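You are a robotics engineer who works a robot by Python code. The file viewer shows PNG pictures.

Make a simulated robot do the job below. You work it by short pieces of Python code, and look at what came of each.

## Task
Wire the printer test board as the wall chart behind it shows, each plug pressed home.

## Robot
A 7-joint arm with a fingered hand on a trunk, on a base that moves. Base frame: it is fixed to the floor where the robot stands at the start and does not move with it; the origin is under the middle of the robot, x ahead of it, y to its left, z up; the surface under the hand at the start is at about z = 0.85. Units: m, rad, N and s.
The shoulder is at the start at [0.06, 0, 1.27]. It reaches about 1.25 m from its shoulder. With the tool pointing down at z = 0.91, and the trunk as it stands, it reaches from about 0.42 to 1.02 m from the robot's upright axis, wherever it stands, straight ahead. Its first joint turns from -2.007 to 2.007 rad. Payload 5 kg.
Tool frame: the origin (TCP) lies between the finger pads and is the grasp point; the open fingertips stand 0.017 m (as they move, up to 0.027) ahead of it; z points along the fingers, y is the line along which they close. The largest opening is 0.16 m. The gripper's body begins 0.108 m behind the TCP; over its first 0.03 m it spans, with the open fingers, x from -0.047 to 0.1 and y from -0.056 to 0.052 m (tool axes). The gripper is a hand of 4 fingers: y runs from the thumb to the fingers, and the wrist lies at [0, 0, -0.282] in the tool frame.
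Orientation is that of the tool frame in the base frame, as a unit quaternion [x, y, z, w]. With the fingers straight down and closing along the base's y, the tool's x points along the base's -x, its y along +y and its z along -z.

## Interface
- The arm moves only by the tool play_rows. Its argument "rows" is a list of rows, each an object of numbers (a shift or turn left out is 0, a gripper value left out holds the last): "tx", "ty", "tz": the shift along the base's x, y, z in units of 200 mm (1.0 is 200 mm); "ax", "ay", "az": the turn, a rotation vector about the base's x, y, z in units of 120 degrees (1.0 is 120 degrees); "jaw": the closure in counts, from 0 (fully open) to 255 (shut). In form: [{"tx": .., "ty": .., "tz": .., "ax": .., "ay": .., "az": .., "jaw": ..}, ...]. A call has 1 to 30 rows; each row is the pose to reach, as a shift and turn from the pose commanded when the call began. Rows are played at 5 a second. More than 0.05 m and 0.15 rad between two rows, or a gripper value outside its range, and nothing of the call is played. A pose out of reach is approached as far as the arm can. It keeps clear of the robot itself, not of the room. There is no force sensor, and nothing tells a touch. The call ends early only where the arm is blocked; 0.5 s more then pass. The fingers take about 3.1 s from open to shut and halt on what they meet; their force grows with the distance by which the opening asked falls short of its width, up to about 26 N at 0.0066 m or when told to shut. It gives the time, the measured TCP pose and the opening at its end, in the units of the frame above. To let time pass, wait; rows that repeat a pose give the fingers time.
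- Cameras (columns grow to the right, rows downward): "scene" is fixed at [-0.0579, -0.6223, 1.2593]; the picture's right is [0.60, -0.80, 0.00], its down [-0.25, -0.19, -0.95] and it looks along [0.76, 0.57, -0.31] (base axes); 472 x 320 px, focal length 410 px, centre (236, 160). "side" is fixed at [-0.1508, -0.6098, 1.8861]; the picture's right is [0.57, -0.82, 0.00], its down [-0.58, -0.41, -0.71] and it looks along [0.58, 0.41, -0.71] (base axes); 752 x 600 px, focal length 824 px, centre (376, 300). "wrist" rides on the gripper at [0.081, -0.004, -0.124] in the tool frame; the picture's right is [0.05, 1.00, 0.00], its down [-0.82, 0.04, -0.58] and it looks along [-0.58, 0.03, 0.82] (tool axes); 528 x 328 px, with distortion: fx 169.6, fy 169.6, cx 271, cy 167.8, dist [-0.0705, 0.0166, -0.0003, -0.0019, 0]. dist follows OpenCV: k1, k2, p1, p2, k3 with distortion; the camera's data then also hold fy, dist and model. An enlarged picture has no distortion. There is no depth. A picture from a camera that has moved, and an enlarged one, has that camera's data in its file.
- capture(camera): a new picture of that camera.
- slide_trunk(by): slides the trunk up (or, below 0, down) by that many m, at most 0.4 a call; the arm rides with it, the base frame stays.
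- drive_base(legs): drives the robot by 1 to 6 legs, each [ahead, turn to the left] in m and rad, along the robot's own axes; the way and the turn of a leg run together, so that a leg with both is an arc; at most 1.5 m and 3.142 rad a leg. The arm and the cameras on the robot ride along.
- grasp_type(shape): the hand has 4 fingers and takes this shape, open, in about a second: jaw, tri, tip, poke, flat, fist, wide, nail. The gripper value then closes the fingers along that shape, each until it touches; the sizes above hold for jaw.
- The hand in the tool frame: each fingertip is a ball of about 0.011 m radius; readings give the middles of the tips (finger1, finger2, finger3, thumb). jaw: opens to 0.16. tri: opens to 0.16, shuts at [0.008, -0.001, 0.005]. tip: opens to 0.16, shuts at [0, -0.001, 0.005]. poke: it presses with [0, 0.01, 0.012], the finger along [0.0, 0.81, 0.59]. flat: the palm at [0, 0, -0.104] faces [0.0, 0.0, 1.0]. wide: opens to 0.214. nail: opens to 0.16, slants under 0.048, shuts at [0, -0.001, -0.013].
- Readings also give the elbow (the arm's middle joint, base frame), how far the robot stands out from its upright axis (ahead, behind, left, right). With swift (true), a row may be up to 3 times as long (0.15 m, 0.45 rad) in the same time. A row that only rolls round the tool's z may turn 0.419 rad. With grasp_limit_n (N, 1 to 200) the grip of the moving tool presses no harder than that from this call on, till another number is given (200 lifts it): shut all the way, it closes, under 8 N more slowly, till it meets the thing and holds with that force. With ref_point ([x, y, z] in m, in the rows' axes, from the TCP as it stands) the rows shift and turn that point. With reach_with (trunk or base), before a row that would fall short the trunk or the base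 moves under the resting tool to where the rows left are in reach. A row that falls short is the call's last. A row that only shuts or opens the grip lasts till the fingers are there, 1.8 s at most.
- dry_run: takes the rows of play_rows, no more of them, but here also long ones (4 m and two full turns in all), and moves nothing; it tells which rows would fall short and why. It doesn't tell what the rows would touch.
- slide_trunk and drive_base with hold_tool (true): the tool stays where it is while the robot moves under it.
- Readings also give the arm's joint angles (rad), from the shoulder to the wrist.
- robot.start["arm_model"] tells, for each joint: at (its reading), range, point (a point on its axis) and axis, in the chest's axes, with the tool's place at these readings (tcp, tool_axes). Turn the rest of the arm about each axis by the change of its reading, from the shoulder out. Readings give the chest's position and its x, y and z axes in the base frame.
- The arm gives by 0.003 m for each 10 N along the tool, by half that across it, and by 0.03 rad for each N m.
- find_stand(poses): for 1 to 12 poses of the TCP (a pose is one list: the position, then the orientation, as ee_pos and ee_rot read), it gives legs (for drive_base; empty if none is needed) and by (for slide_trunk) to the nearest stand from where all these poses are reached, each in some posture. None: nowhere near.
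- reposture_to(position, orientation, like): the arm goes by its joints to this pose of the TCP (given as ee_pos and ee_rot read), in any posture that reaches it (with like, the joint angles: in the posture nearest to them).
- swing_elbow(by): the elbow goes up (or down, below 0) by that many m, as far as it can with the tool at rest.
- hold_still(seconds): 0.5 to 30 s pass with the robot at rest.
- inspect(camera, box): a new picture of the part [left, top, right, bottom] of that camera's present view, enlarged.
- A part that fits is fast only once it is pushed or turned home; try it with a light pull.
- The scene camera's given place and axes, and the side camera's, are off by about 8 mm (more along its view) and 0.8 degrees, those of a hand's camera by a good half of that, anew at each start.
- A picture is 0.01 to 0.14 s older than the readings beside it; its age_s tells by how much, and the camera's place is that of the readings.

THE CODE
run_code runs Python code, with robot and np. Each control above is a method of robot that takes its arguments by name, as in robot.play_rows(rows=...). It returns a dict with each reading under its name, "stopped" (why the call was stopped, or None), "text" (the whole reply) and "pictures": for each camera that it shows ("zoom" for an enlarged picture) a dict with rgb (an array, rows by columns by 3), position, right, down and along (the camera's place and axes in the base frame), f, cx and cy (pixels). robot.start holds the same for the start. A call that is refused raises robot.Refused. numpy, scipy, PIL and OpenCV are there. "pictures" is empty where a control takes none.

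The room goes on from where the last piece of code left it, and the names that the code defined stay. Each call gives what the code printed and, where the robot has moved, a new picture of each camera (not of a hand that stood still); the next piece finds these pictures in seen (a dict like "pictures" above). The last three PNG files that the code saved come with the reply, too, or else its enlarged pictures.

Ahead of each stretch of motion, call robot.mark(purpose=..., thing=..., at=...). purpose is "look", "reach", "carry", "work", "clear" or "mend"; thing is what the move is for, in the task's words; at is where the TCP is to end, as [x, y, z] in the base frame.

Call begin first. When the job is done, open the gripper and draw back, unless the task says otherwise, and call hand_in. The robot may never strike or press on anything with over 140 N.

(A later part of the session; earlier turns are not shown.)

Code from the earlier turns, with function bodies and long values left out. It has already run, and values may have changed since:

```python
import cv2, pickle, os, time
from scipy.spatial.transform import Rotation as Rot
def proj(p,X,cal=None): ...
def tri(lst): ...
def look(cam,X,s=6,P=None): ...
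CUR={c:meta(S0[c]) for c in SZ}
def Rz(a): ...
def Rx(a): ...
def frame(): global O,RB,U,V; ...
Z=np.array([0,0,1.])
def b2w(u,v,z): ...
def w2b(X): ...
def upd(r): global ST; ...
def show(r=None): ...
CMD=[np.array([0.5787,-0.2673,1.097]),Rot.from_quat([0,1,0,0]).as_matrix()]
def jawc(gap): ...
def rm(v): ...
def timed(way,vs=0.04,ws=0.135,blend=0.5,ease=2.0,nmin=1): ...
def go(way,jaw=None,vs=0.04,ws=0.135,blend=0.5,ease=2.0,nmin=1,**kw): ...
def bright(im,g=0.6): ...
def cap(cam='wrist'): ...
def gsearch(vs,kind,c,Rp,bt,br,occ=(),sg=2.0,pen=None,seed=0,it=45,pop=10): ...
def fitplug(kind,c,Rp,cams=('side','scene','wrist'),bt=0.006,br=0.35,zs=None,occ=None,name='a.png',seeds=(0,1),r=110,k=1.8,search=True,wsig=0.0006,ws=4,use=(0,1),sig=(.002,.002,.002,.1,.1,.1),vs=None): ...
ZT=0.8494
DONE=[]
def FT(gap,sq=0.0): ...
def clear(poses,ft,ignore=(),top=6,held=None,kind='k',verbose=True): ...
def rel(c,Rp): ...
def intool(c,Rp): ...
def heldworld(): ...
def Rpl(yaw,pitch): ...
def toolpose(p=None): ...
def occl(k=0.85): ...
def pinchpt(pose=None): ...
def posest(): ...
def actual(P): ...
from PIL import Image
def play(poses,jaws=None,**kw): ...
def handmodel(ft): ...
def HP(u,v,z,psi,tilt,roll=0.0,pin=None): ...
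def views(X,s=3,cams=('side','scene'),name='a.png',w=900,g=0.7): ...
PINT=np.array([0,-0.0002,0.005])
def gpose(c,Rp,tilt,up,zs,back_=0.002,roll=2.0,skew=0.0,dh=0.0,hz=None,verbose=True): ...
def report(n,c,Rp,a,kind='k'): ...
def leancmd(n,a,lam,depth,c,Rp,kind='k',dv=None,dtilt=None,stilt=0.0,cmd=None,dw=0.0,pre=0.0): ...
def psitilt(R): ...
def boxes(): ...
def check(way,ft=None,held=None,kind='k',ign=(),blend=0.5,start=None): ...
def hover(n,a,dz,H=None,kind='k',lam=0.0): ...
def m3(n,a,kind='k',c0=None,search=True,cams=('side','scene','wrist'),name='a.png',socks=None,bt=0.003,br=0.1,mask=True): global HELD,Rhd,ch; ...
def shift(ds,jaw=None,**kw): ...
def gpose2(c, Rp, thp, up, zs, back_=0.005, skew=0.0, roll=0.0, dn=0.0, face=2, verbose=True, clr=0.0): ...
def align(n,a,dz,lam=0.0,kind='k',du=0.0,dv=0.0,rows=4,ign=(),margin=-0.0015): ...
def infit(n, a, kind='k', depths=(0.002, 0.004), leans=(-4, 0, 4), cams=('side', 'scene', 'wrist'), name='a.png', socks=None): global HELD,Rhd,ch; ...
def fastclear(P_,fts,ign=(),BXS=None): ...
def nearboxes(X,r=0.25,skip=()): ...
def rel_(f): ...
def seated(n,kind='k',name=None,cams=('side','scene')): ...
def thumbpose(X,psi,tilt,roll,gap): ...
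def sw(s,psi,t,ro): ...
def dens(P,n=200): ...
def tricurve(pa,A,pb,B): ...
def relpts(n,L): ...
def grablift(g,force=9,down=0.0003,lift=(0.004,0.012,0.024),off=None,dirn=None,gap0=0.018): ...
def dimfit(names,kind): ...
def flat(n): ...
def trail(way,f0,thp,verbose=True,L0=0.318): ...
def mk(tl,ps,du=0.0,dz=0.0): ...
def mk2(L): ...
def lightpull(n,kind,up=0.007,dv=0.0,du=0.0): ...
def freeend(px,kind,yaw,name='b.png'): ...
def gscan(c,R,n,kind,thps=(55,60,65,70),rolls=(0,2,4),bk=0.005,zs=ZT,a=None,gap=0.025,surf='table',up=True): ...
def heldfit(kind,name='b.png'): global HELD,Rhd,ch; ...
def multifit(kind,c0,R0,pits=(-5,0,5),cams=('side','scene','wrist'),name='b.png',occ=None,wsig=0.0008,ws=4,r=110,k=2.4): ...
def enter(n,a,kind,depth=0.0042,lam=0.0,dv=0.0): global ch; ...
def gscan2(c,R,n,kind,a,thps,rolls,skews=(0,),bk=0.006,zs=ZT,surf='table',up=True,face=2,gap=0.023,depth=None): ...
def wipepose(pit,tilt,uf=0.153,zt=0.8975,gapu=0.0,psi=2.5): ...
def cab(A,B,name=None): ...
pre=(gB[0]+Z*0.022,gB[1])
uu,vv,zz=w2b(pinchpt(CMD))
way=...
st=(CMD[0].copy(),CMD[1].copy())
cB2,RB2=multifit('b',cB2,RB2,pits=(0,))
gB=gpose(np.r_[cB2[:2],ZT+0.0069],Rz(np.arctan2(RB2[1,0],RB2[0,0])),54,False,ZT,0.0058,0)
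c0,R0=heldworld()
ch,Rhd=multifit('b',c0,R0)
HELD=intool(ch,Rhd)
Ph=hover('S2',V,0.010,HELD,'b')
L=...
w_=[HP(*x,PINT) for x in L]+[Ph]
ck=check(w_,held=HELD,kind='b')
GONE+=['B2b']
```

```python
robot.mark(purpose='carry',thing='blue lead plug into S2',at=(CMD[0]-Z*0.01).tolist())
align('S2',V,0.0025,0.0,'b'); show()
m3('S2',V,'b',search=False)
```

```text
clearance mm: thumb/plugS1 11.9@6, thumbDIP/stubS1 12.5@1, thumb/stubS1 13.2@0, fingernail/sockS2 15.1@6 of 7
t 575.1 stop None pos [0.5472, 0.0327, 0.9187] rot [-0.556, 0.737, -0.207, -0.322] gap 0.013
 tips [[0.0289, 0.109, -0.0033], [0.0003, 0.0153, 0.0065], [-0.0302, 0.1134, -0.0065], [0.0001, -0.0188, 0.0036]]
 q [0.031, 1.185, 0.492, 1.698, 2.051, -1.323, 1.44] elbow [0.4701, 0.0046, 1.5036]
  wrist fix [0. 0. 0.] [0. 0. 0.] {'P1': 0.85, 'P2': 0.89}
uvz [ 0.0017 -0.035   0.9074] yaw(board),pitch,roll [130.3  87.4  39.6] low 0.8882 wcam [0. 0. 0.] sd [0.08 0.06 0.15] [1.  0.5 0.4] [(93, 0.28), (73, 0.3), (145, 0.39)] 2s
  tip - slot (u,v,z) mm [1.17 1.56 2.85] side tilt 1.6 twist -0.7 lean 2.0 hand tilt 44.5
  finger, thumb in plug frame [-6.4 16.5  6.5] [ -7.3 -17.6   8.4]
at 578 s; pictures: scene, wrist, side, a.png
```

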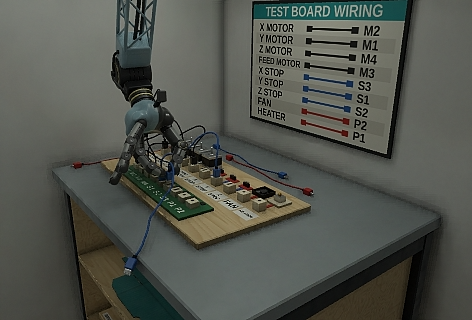

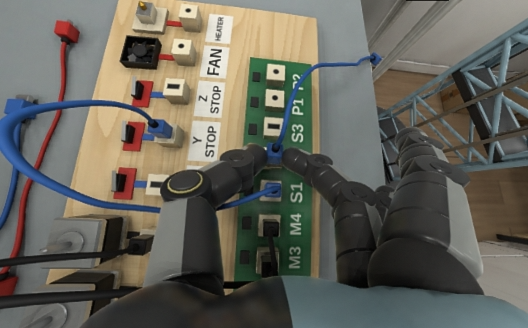

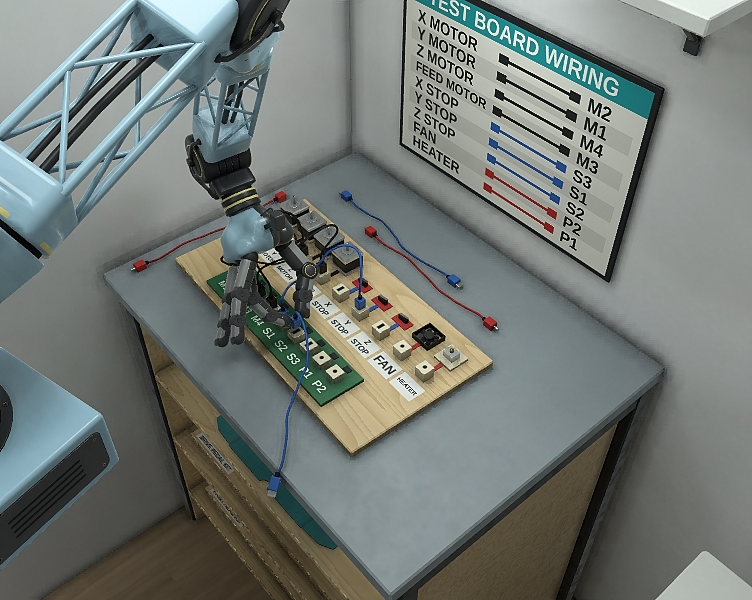

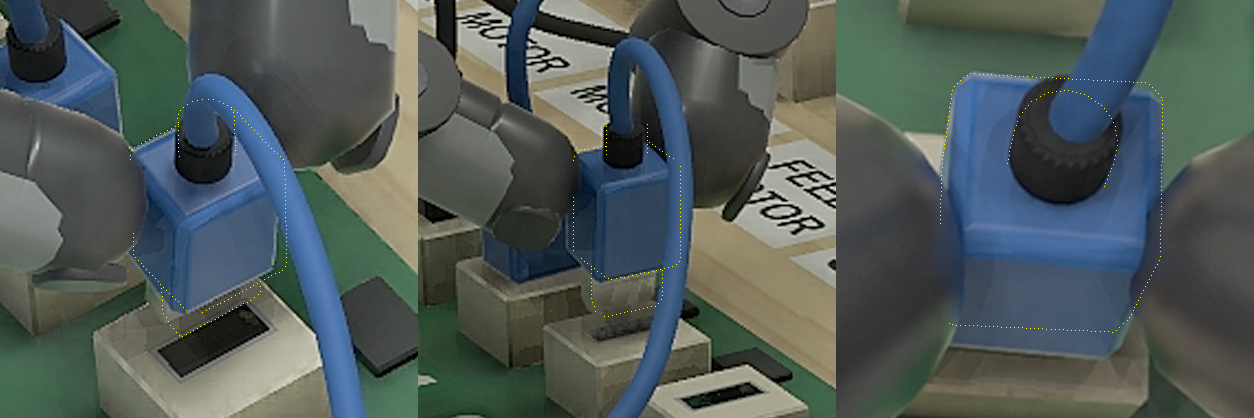

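```python
cap('wrist'); t0=ST['clock']
c0,R0=ch.copy(),Rhd.copy(); pp=pinchpt(toolpose()); D=rm(U*np.radians(10)); R1=D@R0; c1=pp+D@(c0-pp)
ch,Rhd=multifit('b',c1,R1,pits=(-6,-3,0,3,6),name='a.png',wsig=0.001); report('S2',ch,Rhd,V,'b'); rel(ch,Rhd); HELD=intool(ch,Rhd); print(t0)
```

```text
uvz [ 0.0007 -0.0346  0.9071] ypr [86.  79.5 -2.2] [(77, 0.73), (70, 0.63), (82, 0.66)] [145, 146, 152, 154, 151] wcam [ 1.3 -0.4  0.3]
  tip - slot (u,v,z) mm [0.99 4.84 2.83] side tilt -0.4 twist 1.8 lean 10.5 hand tilt 44.5
  finger, thumb in plug frame [-6.6 15.5  6.4] [ -5.7 -18.5   9.6]
575.1
at 578 s; pictures: a.png
```

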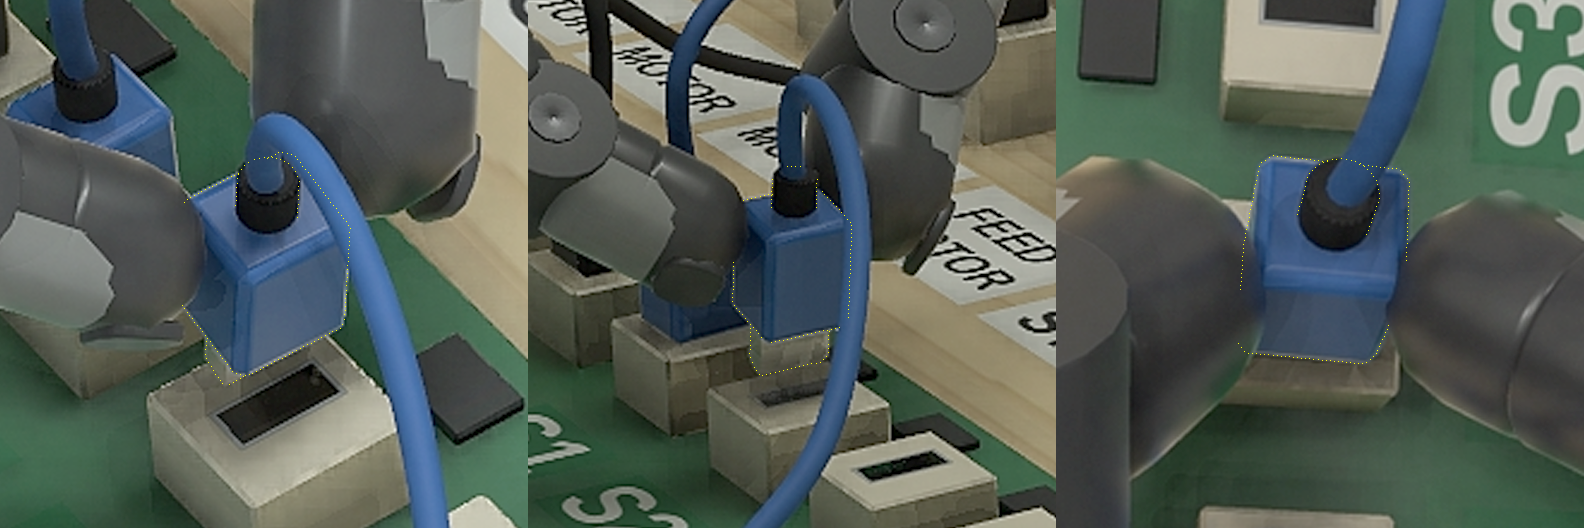

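```python
seq=[(10.5,-0.0022,-0.0002),(10.5,-0.0008,-0.0003),(10.5,0.0008,-0.0002),(10.5,0.0021,0.0001),(7,0.0029,0.0002),(3,0.0036,0.0002),(0,0.0043,0.0)]
ps=[leancmd('S2',V,l,d,ch,Rhd,'b',dv=dv,dtilt=0) for l,d,dv in seq]
print([((p[0]-CMD[0])@RB*1e3).round(1).tolist() for p in ps], np.round(psitilt(ps[-1][1]),1))
m=clear([actual(p) for p in ps],np.array(ST['fingertips']),top=4); assert m>0
play(ps[:4]); show()
infit('S2',V,'b',depths=(0.0,0.0015),leans=(8,11,14),cams=('side','scene'))
```

```text
[[-1.0, -5.0, -0.6], [-1.0, -5.1, -2.0], [-1.0, -5.0, -3.6], [-1.0, -4.7, -4.9], [-1.0, -3.0, -6.0], [-1.0, -1.2, -7.1], [-1.0, -0.1, -8.1]] [-88.3  44.4   3.9]
  clearance mm: fingernail/sockS2 8.4@6, thumb/sockS2 9.9@6, thumb/plugS1 10.0@6, finger/sockS2 11.2@6 of 7
t 579.3 stop None pos [0.5448, 0.0296, 0.9136] rot [-0.569, 0.728, -0.207, -0.322] gap 0.013
 tips [[0.0289, 0.109, -0.0033], [0.0003, 0.0153, 0.0065], [-0.0302, 0.1134, -0.0065], [0.0001, -0.0188, 0.0036]]
 q [0.033, 1.187, 0.487, 1.712, 2.03, -1.312, 1.426] elbow [0.4696, 0.0062, 1.4992]
  tip - slot (u,v,z) mm [ 0.07 -0.14 -1.81] side tilt 0.7 twist -0.2 lean 9.7 hand tilt 44.4
   [(68, 0.93), (53, 0.94)] [113, 113, 112, 112, 109, 107]
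  finger, thumb in plug frame [-7.9 16.1  4.9] [ -7.3 -17.9   8.1]
at 579 s; pictures: scene, wrist, side, a.png
```

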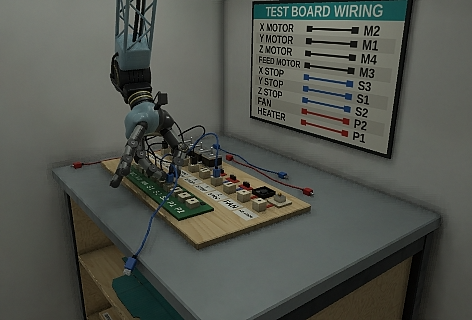

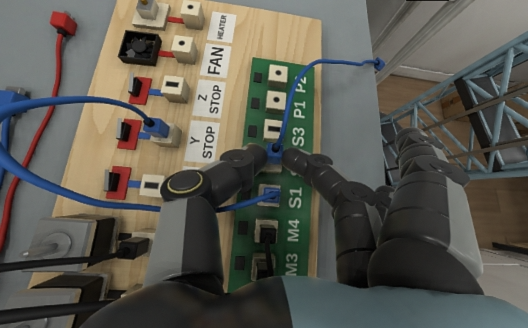

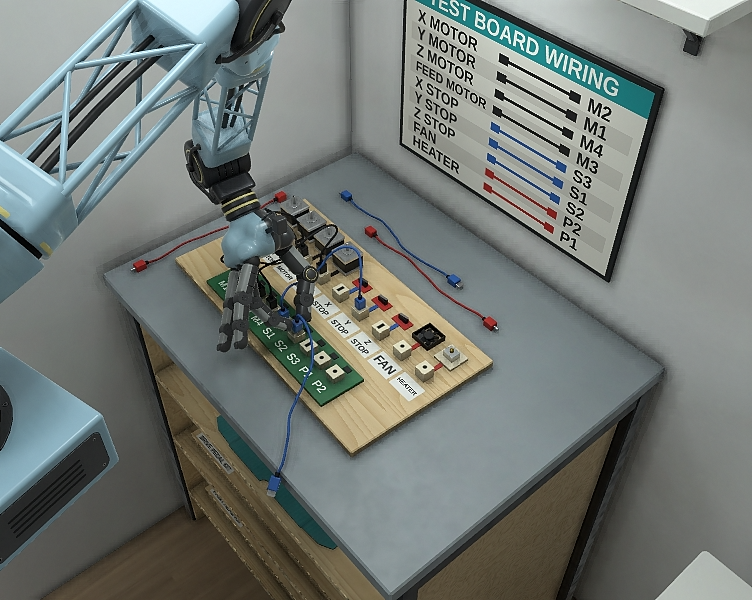

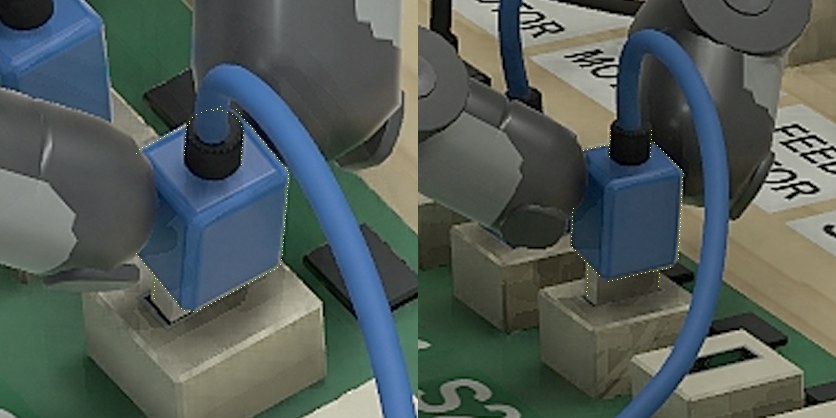

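```python
robot.mark(purpose='work',thing='press blue plug into S2',at=(CMD[0]-Z*0.011).tolist())
r=shift([(0,1.2,-0.9),(0,2.6,-2.0),(0,3.8,-3.1),(0,4.3,-4.0)]); show()
infit('S2',V,'b',depths=(0.002,0.004),leans=(-2,1,4),cams=('side','scene'))
```

```text
t 580.6 stop None pos [0.5462, 0.0332, 0.9125] rot [-0.569, 0.727, -0.208, -0.323] gap 0.0124
 tips [[0.0304, 0.0993, 0.0037], [0.0003, 0.0153, 0.0065], [-0.0305, 0.1038, 0.0016], [0.0001, -0.0188, 0.0036]]
 q [0.024, 1.197, 0.487, 1.698, 2.033, -1.316, 1.426] elbow [0.4704, 0.0075, 1.4985]
  tip - slot (u,v,z) mm [ 0.09 -0.05 -3.01] side tilt 0.3 twist -0.2 lean -1.8 hand tilt 44.4
   [(72, 0.6), (55, 0.71)] [82, 80, 79, 79, 71, 56]
  finger, thumb in plug frame [-5.1 17.3  4.5] [ -4.9 -16.8   7.7]
at 581 s; pictures: scene, wrist, side, a.png
```

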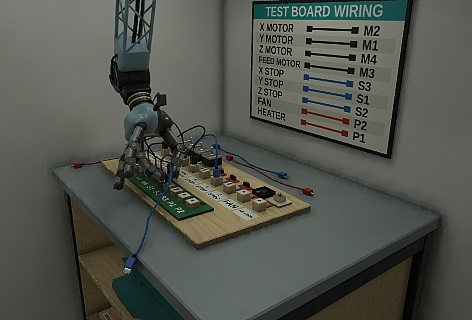

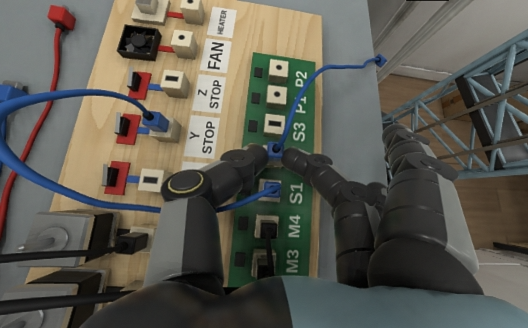

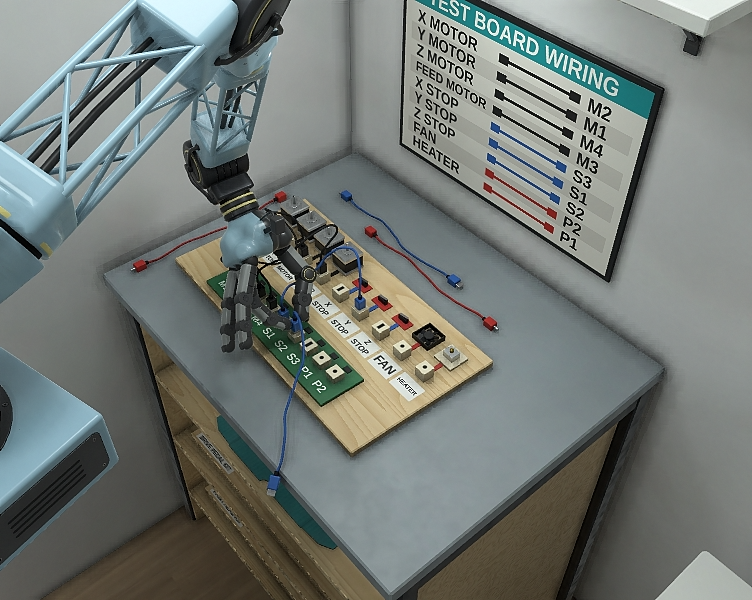

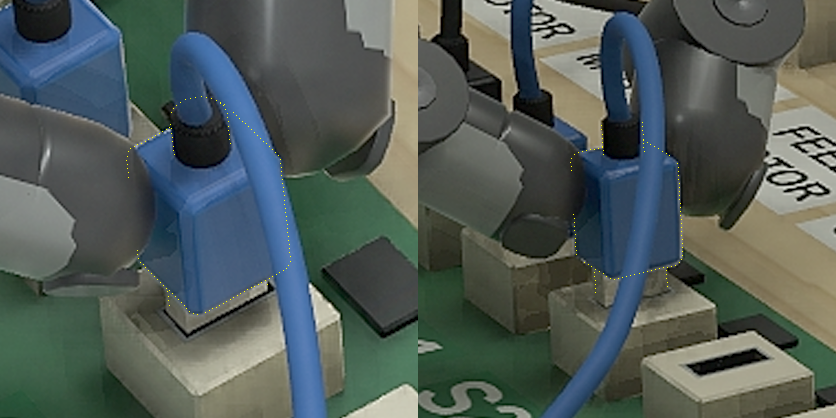

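```python
r=shift([(0,-0.3,-0.7),(0,-0.6,-2.1),(0,-0.9,-3.9),(0,-1.1,-5.6),(0,-1.2,-6.8)],255,grasp_limit_n=14); show()
infit('S2',V,'b',depths=(0.005,0.007),leans=(-3,0,3))
clear([toolpose()],np.array(ST['fingertips']),top=5)
```

```text
t 581.9 stop None pos [0.5455, 0.0334, 0.9056] rot [-0.569, 0.727, -0.207, -0.323] gap 0.013
 tips [[0.0304, 0.0949, 0.0044], [0.0, 0.0151, 0.0043], [-0.0295, 0.0978, 0.0026], [0.0002, -0.018, 0.0024]]
 q [0.021, 1.206, 0.483, 1.695, 2.028, -1.312, 1.429] elbow [0.4706, 0.0076, 1.4899]
  wrist fix [-0.37  0.75  0.07] [-0.04 -0.05  0.01] {'S3': 0.04, 'XS': 0.01, 'P1': 0.01, 'P2': 0.02}
  tip - slot (u,v,z) mm [-0.05 -0.04 -7.15] side tilt -0.6 twist -0.2 lean -2.1 hand tilt 44.4
   [(75, 0.56), (55, 0.64), (141, 0.62)] [164, 164, 163, 163, 117, 67]
  finger, thumb in plug frame [-6.3 16.1  7.4] [ -5.4 -16.9   9.6]
  clearance mm: thumb/sockS2 5.7@0, fingernail/sockS2 6.4@0, thumb/plugS1 7.4@0, finger/sockS2 8.2@0, thumbnail/sockS2 9.3@0 of 1
at 582 s; pictures: scene, wrist, side, a.png
```

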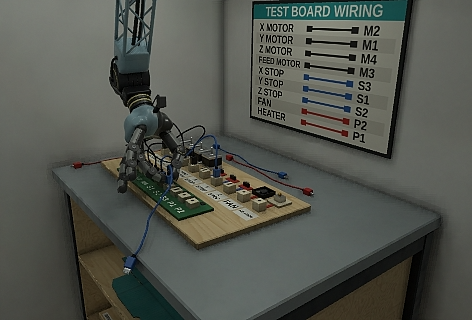

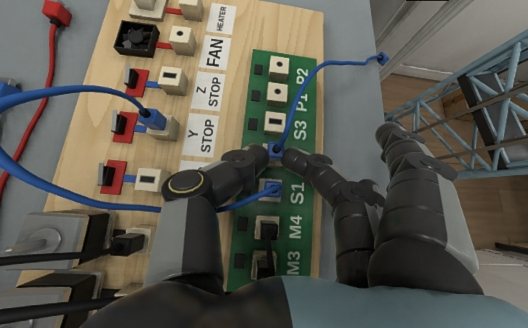

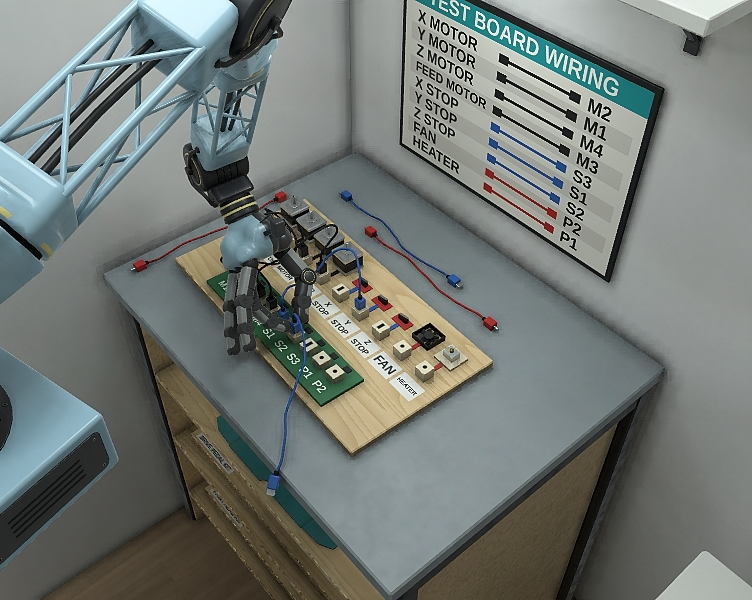

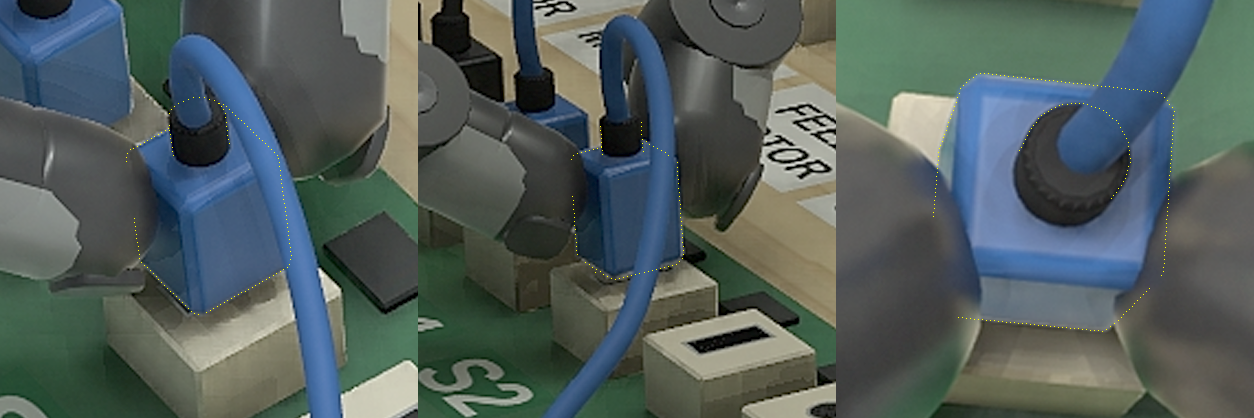

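```python
r=shift([(0.2,-0.6,-0.9),(0.4,-1.2,-2.3),(0.5,-1.5,-3.8),(0.5,-1.7,-5.0),(0.5,-1.8,-5.6)],255,grasp_limit_n=18); show()
infit('S2',V,'b',depths=(0.008,0.009),leans=(-2,0,2))
h,im=seated('S2','b')
```

```text
t 583.2 stop None pos [0.5468, 0.0323, 0.9032] rot [-0.569, 0.727, -0.208, -0.323] gap 0.0122
 tips [[0.0306, 0.0948, 0.0044], [0.0, 0.0151, 0.0043], [-0.03, 0.0936, 0.0055], [0.0001, -0.0168, 0.003]]
 q [0.021, 1.21, 0.482, 1.689, 2.026, -1.311, 1.429] elbow [0.4744, 0.0089, 1.4905]
  wrist fix [-0.84  0.16  0.19] [-0.05 -0.1   0.04] {'S3': 0.02, 'XS': 0.01, 'P1': 0.01, 'P2': 0.01}
  tip - slot (u,v,z) mm [-0.14 -0.05 -9.38] side tilt -0.2 twist -0.1 lean -0.9 hand tilt 44.4
   [(71, 0.62), (49, 0.76), (135, 0.64)] [167, 167, 167, 167, 167, 167]
  finger, thumb in plug frame [-5.3 15.8  7.2] [ -4.2 -16.1   9.1]
  S2   proud -0.2 mm, foot off [-0.2  0.1], top leans u -0.5 v 0.3 deg [(66, 0.65), (51, 0.78)]
at 583 s; pictures: scene, wrist, side, a.png
```

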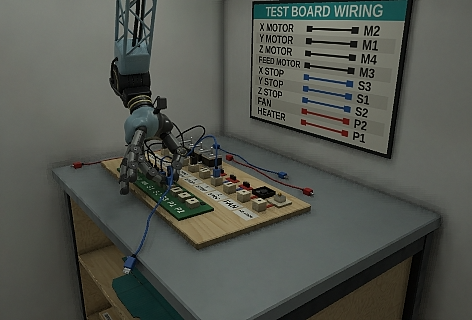

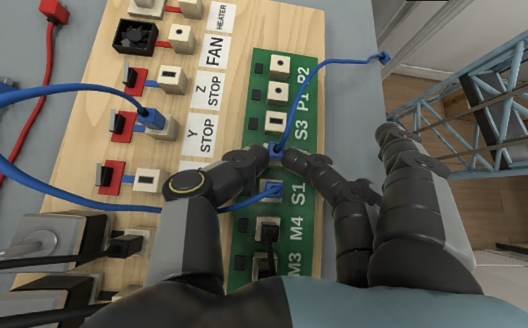

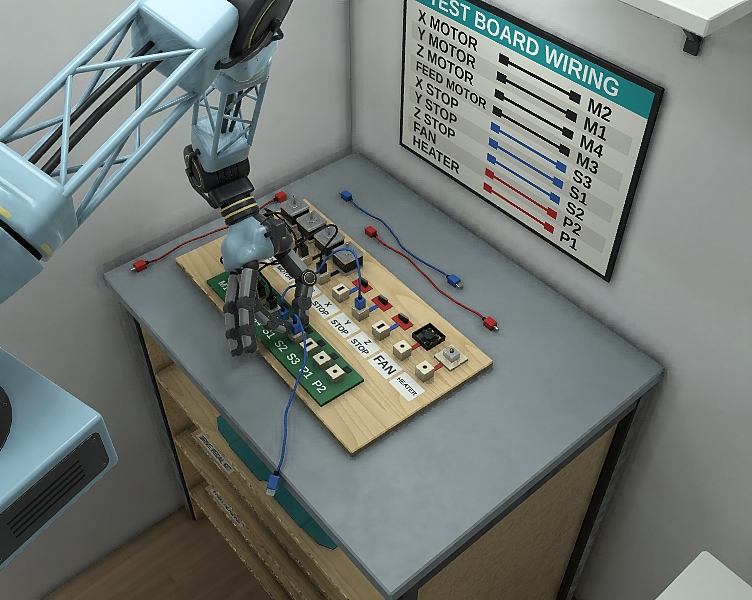

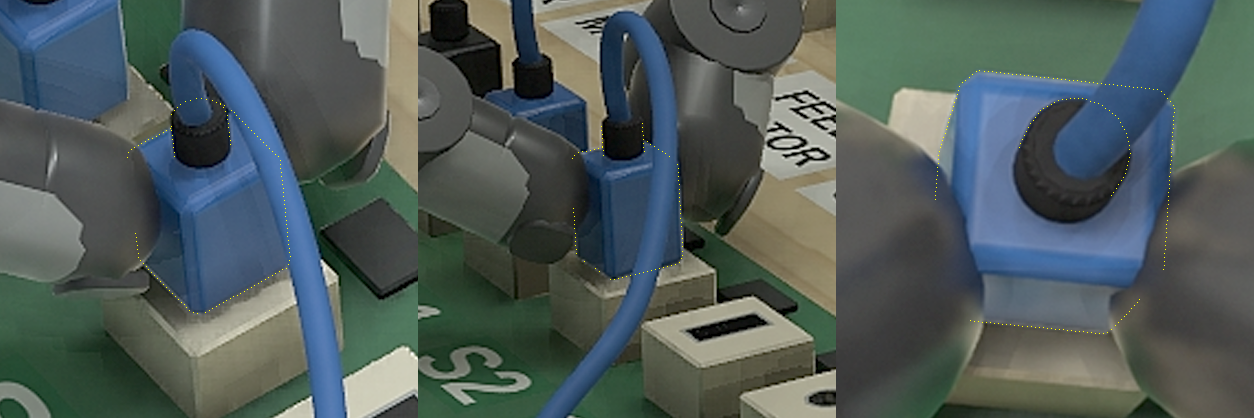

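```python
lightpull('S2','b',0.007,0.0018)
ps_=dict(CUR['side']); ps_['cam']='side'; pc_=dict(CUR['scene']); pc_['cam']='scene'
X,e=tri([(ps_,(273,484)),(pc_,(129,263))]); print(w2b(X),e)
vs=[look(cm,X,6) for cm in ('side','scene')]; res=[]
for ro in (0,45,90,-45):
    c,R,s=gsearch(vs,'b',X,Rpl(-140,35)@Rx(np.radians(ro)),(0.006,0.006,0.006),(0.45,0.5,0.5),[],it=35); res.append((s,c,R)); print(ro,round(s,3),w2b(c),Rot.from_matrix(RB.T@R).as_euler('ZYX',degrees=True).round(1))
s,c,R=max(res,key=lambda x:x[0]); cF,RF=multifit('b',c,R,pits=(0,),cams=('side','scene'),r=150,k=2)
```

```text
t 584.5 stop None pos [0.5457, 0.0325, 0.9049] rot [-0.569, 0.728, -0.205, -0.323] gap 0.0129
 tips [[0.0305, 0.1056, -0.001], [0.0, 0.0168, 0.0057], [-0.03, 0.1054, -0.0005], [0.0, -0.0175, 0.0038]]
 q [0.024, 1.204, 0.483, 1.695, 2.03, -1.309, 1.428] elbow [0.4772, 0.0038, 1.4909]
  S2   proud -0.3 mm, foot off [-0.2 -0.1], top leans u 0.0 v -1.1 deg [(67, 0.79), (55, 0.62)]
[-0.1776 -0.233   0.8468] [0.0001325005778516358, 0.00013250057785157296]
0 0.584 [-0.1736 -0.2275  0.8411] [-146.2   33.8   -8.9]
45 0.434 [-0.1747 -0.231   0.8442] [-153.3   39.7   21.8]
90 0.459 [-0.1734 -0.2271  0.8411] [-150.9   41.7   80.5]
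-45 0.517 [-0.1745 -0.2285  0.8426] [-147.2   36.8  -23.6]
  uvz [-0.1738 -0.2278  0.8414] ypr [-147.1   35.5   -8.8] [(137, 0.85), (103, 0.77)] [195] wcam [0. 0. 0.]
at 584 s; pictures: scene, wrist, side, a.png, b.png
```

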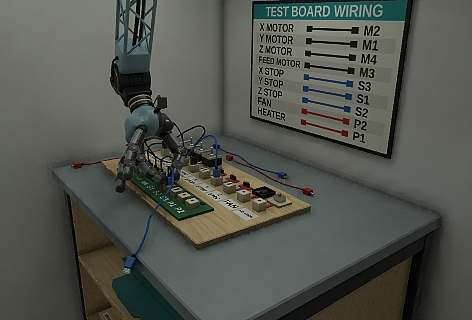

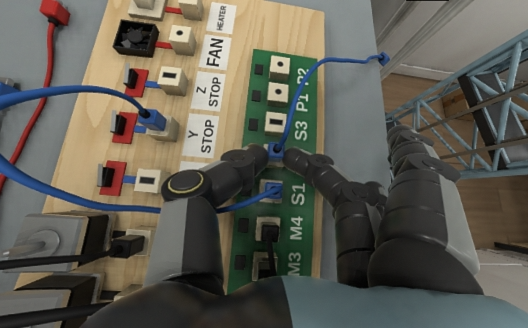

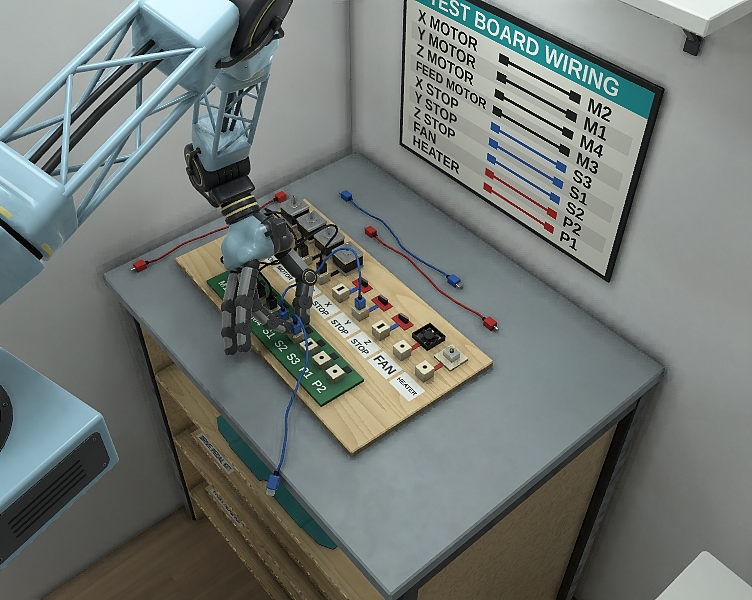

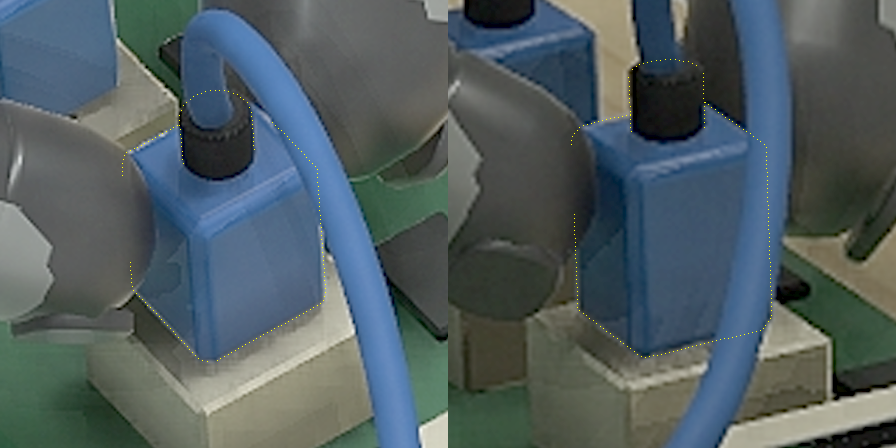

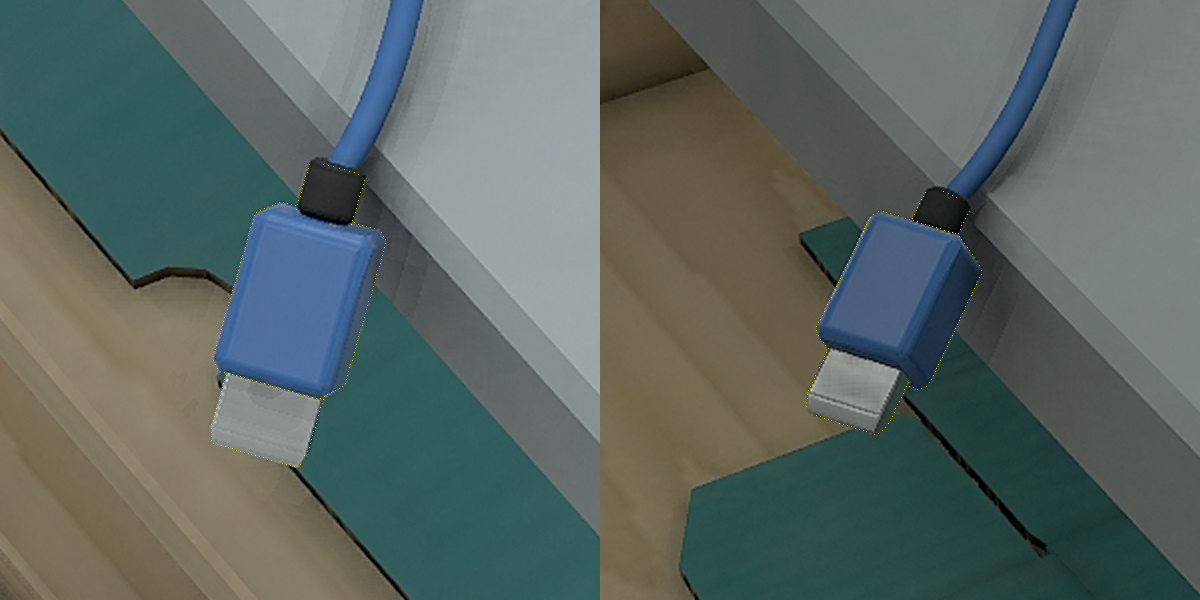

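```python
tb=[b for b in boxes() if b[0]=='table'][0]; print(w2b(tb[1]),tb[3])
E=np.array([tb[1]+tb[2]@np.array([-tb[3][0],s,tb[3][2]]) for s in np.linspace(-tb[3][1],tb[3][1],400)]); print(w2b(E[100]),w2b(E[120]))
ims=[]
for p in vs:
    im=bright(p['rgb'],0.7).copy()
    for x,y in proj(p,E):
        if 0<=x<im.shape[1] and 0<=y<im.shape[0]: cv2.circle(im,(int(round(x)),int(round(y))),1,(255,0,0),-1)
    ims.append(cv2.resize(im,(752,int(752*im.shape[0]/im.shape[1]))))
Image.fromarray(np.vstack(ims)).save('a.png')
piv=cF-RF[:,0]*0.020
def tclear(g,ft):
    names,C,Rr=handmodel(ft); X=C@g[1].T+g[0]; q=np.abs((X-tb[1])@tb[2])-tb[3]; dd=np.linalg.norm(np.maximum(q,0),axis=-1)+np.minimum(q.max(-1),0)-Rr; j=dd.argmin(); return '%s %.1f'%(names[j],dd[j]*1e3)
for yaw in (-147,-156,-164,-172):
    Ra=Rpl(yaw,35.5); ca=piv+Ra[:,0]*0.020
    for t in (-10,0,10,20):
        s=''
        for ro in (-6,0):
            R=HP(0,0,0,yaw,t,ro,PINT)[1]; q=ca-Ra[:,0]*0.003+Ra[:,2]*0.003; g=(q-R@PINT,R); s+=' | ro %d: %s, %s'%(ro,tclear(g,FT(0.026)),tclear(g,FT(0.011,0.6)))
        print(yaw,t,s)
```

```text
[ 0.1307 -0.0591  0.4247] [0.297  0.401  0.4247]
[-0.1564 -0.2731  0.8494] [-0.1583 -0.2329  0.8494]
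-147 -10  | ro -6: thumbnail -10.3, thumb -6.2 | ro 0: thumb -10.1, thumb -6.3
-147 0  | ro -6: thumb -10.1, thumb -6.3 | ro 0: thumb -10.2, thumb -6.8
-147 10  | ro -6: thumb -10.2, thumb -6.5 | ro 0: thumb -10.4, thumb -7.5
-147 20  | ro -6: thumb -10.4, thumb -6.6 | ro 0: thumb -10.5, thumb -8.3
-156 -10  | ro -6: thumb -5.4, thumb -2.7 | ro 0: thumb -5.5, thumb -2.7
-156 0  | ro -6: thumb -5.5, thumb -2.8 | ro 0: thumb -5.6, thumb -3.5
-156 10  | ro -6: thumb -5.7, thumb -3.0 | ro 0: thumb -6.3, thumb -4.7
-156 20  | ro -6: thumb -5.9, thumb -4.1 | ro 0: thumb -7.4, thumb -6.0
-164 -10  | ro -6: thumb -1.4, thumb 0.3 | ro 0: thumb -1.5, thumb 0.2
-164 0  | ro -6: thumb -1.6, idle -0.0 | ro 0: thumb -1.6, thumb -0.2
-164 10  | ro -6: thumb -1.8, idle -2.8 | ro 0: thumb -2.9, thumb -1.6
-164 20  | ro -6: idle -4.0, idleDIP -8.7 | ro 0: thumb -4.3, idle -4.2
-172 -10  | ro -6: idle -4.0, idle -12.3 | ro 0: thumb 2.3, idle -1.6
-172 0  | ro -6: idle -9.1, idle -14.2 | ro 0: thumb 2.2, idle -6.6
-172 10  | ro -6: idle -14.6, idle -15.2 | ro 0: idle -1.6, idle -12.0
-172 20  | ro -6: idle -17.3, idle -18.8 | ro 0: idle -7.5, idle -15.2
at 584 s; pictures: a.png
```

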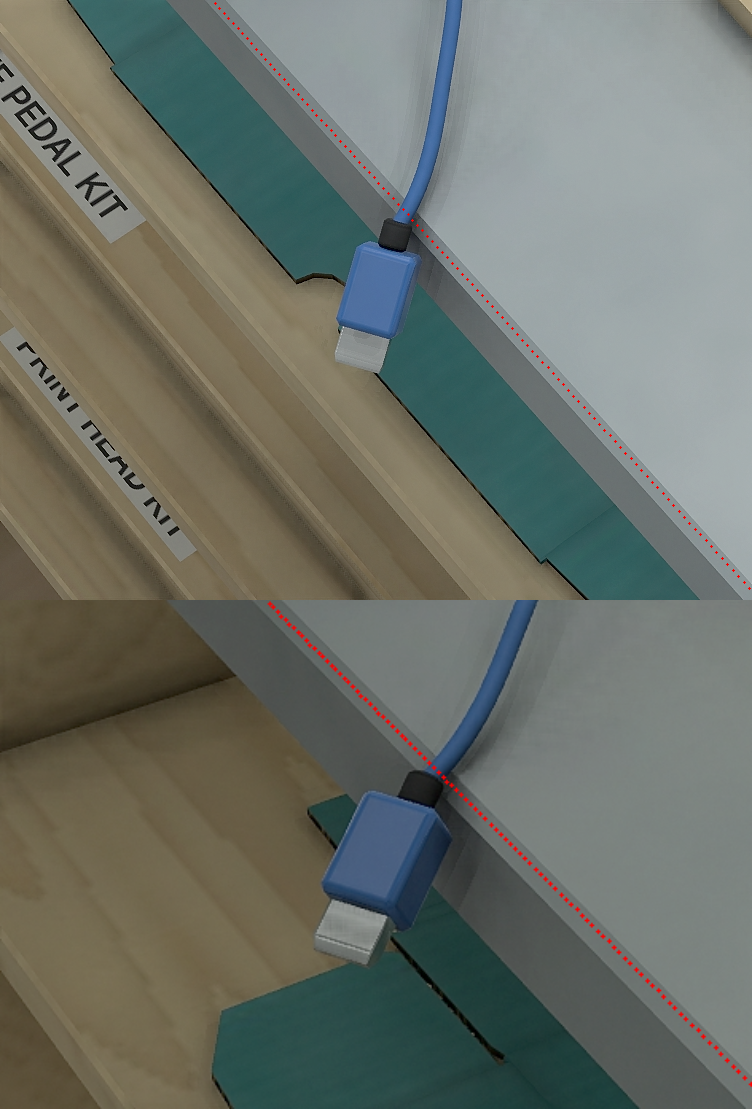

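```python
def edgegrip(c,R,yaw=-170,t=-3,ro=4,bk=0.0035,off=0.003):
    piv=c-R[:,0]*0.020; pit=np.degrees(np.arcsin(-R[2,0])); Ra=Rpl(yaw,pit); ca=piv+Ra[:,0]*0.020
    Rg=HP(0,0,0,yaw,t,ro,PINT)[1]; q=ca-Ra[:,0]*bk+Ra[:,2]*off; return (q-Rg@PINT,Rg),ca,Ra
gF,ca,Ra=edgegrip(cF,RF); print(tclear(gF,FT(0.038)),tclear(gF,FT(0.026)),tclear(gF,FT(0.011,0)),tclear(gF,FT(0.011,0.6)))
pre=(gF[0]+Z*0.032,gF[1])
uu,vv,zz=w2b(pinchpt(CMD)); ps0,t0,r0=psitilt(CMD[1])
way=[HP(uu,vv-0.004,zz+0.035,ps0,t0-1,r0,PINT),HP(-0.035,-0.09,0.97,-102,36,3,PINT),HP(-0.13,-0.19,0.945,-148,10,4,PINT),HP(-0.172,-0.22,0.905,-168,-2,4,PINT),pre]
ck=check(way,FT(0.024)); print(ck); assert ck[0]>0 and ck[2]
robot.mark(purpose='clear',thing='S2 plug',at=way[0][0].tolist())
st=(CMD[0].copy(),CMD[1].copy())
play([st,(st[0]+Z*0.0015,st[1])],jawc(0.024),grasp_limit_n=20)
robot.mark(purpose='reach',thing='free plug of the S2 blue lead',at=gF[0].tolist())
ps=timed([tuple(CMD)]+way,0.028,0.125); r=play(ps,[jawc(0.024)]*4+[jawc(0.037)]*(len(ps)-4)); show()
cF2,RF2=multifit('b',cF,RF,pits=(0,),r=150,k=2)
views(b2w(0.04,-0.02,0.93),3,name='a.png',cams=('scene',))
```

```text
thumb 0.1 thumb 0.9 thumb 1.8 thumb 1.8
  clearance mm: thumb/plugS2 3.6@0, finger/plugS2 5.8@0, thumb/stubS2 6.5@4, finger/stubS2 10.1@0, thumb/sockS2 10.5@0, finger/sockS2 14.0@0 of 67
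  cables: ['K4 palm 8@0', 'B1 thumbmid -11@12', 'K3 palm -10@0']
  sim end [ 0.01  0.97 -0.35  2.51  2.33  0.5   2.25] err 0.0001 margin j4 0.04 maxstep 0.21 elbow Vt -0.11..0.12
  arm clearance mm: wristj/leftwall 121@0, elbow/shelf 141@0, wristj/board 201@0 of 27
  dry 14 rows: every row is in reach
(0.0036, 0.121, True)
t 590.1 stop None pos [0.3217, -0.1026, 0.8851] rot [0.065, 0.997, 0.03, 0.025] gap 0.0374
 tips [[0.0301, 0.1228, -0.0127], [-0.0001, 0.0292, 0.006], [-0.0302, 0.1249, -0.0149], [-0.0004, -0.0305, 0.0039]]
 q [-0.035, 0.981, -0.38, 2.508, 2.293, 0.518, 2.311] elbow [0.431, 0.0003, 1.5964]
  uvz [-0.1738 -0.2276  0.8412] ypr [-147.    35.1  -10.5] [(112, 0.85), (102, 0.58), (115, 0.95)] [263] wcam [-0.9 -1.1  0.2]
at 590 s; pictures: scene, wrist, side, b.png, a.png
```

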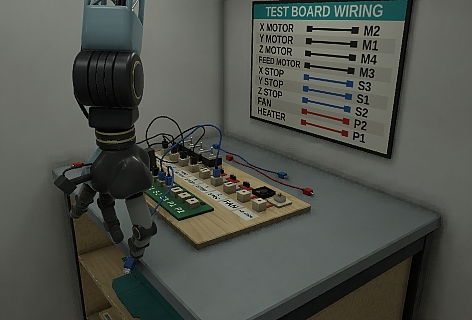

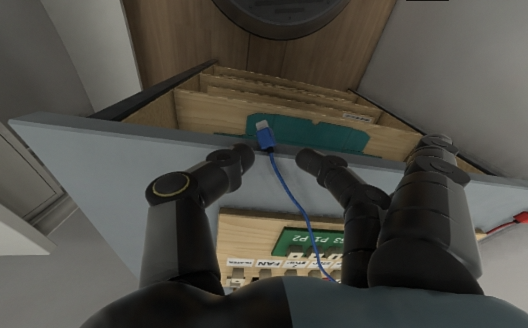

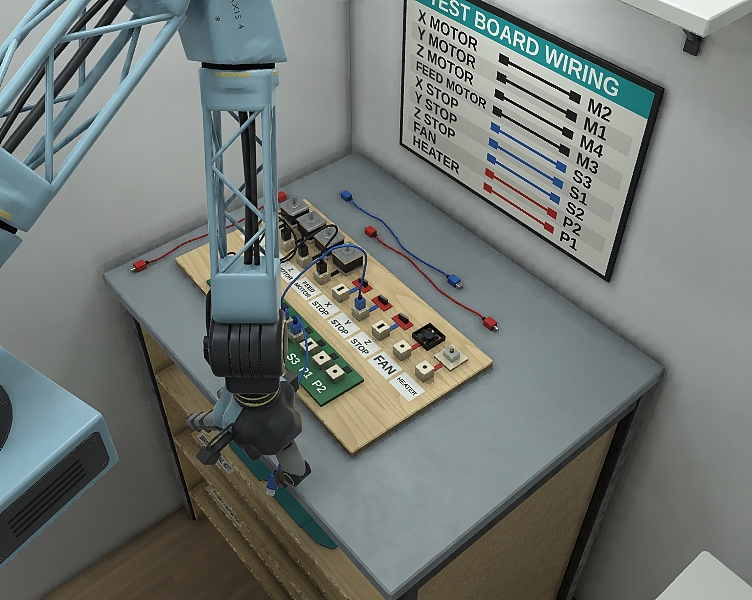

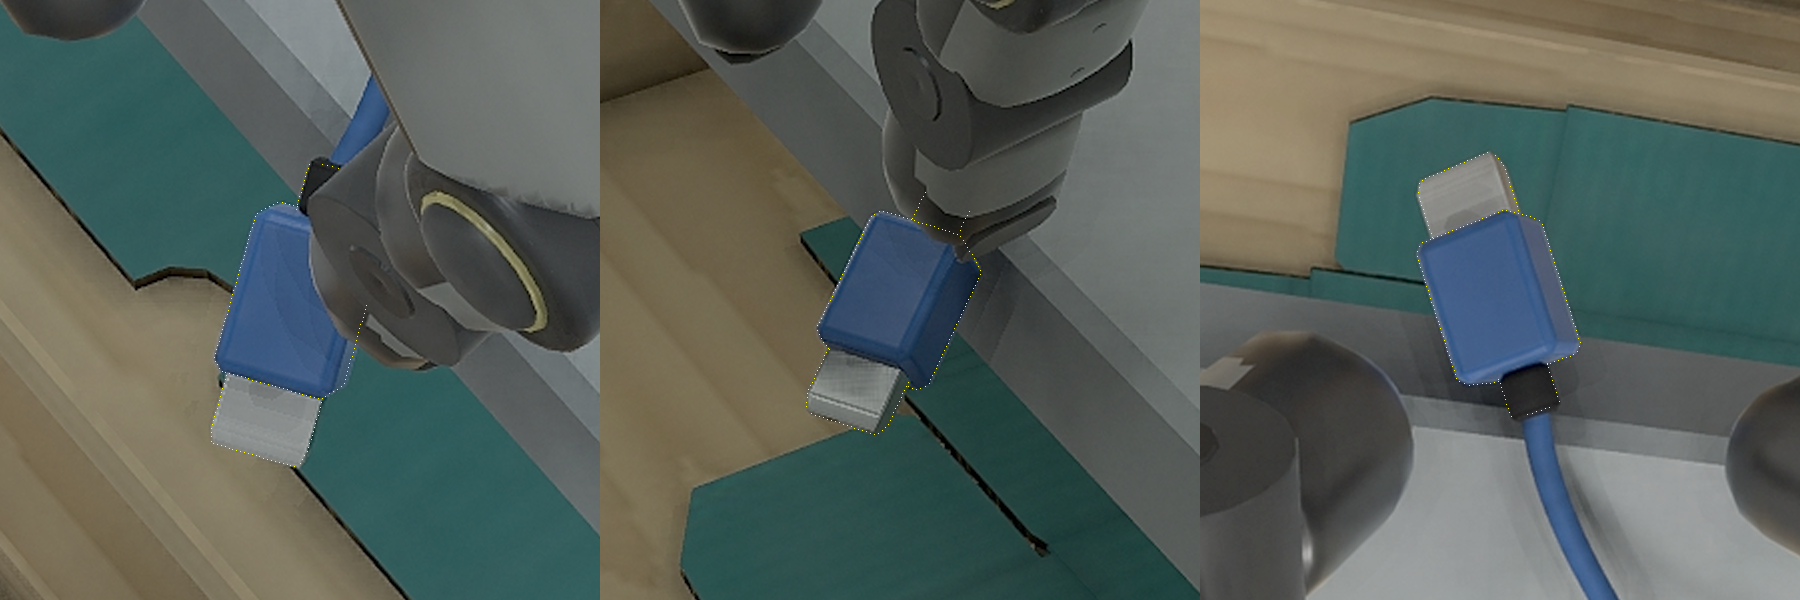

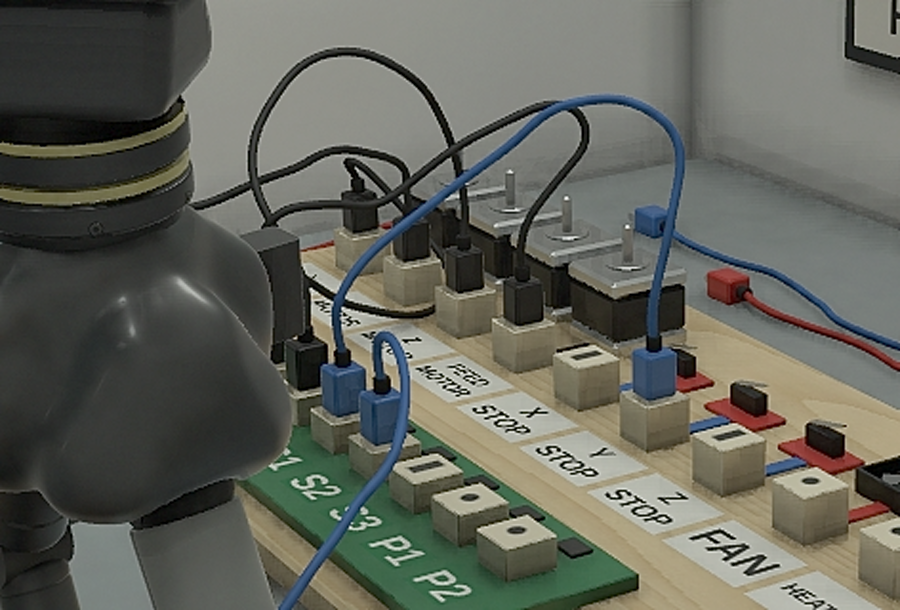

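```python
gF,ca,Ra=edgegrip(cF2,RF2,bk=0.003,off=0.0032); print(tclear(gF,FT(0.037)),tclear(gF,FT(0.011,0.6)))
off=posest(); print((off@RB*1e3).round(1)); pg=gF[0]-off-U*0.0004; p0=CMD[0].copy(); dz=(p0-pg)[2]; h=(p0-pg)-Z*dz
robot.mark(purpose='reach',thing='free plug of the S2 blue lead',at=gF[0].tolist())
play([(pg+Z*dz*f+h*max(0,(f-0.28)/0.72),gF[1]) for f in (0.7,0.38,0.14,0.03,0)]+[(pg,gF[1])]*3,[jawc(0.037)]*5+[jawc(0.030),jawc(0.024),jawc(0.019)]); show()
print(((CMD[0]+posest()-gF[0])@RB*1e3).round(1))
c_,R_=fitplug('b',(ca+cF2)/2,Rpl(-160,35)@Rx(-0.1),cams=('scene','wrist'),search=True,occ=occl(),name='b.png',r=150,k=2,use=(0,1,2),bt=0.004,br=0.25,seeds=(0,)); rel(c_,R_)
```

```text
thumb 0.7 thumb 2.3
[1.5 1.1 1.9]
t 593.1 stop None pos [0.3181, -0.1032, 0.8499] rot [0.065, 0.997, 0.03, 0.025] gap 0.0182
 tips [[0.0302, 0.1101, -0.0029], [-0.0006, 0.0154, 0.0032], [-0.0306, 0.1103, -0.0024], [0.0004, -0.0191, 0.0035]]
 q [-0.056, 1.086, -0.384, 2.471, 2.353, 0.581, 2.288] elbow [0.452, 0.0104, 1.5501]
[-0.9 -0.4 -0.8]
scores [np.float64(0.487)]
uvz [-0.1757 -0.2224  0.8411] yaw(board),pitch,roll [-163.5   35.9   -4.1] low 0.8288 wcam [-0.4 -0.5  0.2] sd [0.38 0.49 0.43] [1.2 1.  0.5] [(55, 0.75), (127, 0.54)] 6s
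  finger, thumb in plug frame [ -5.7 -18.1   2.9] [-0.3 15.8  6.1]
at 593 s; pictures: scene, wrist, side, b.png
```

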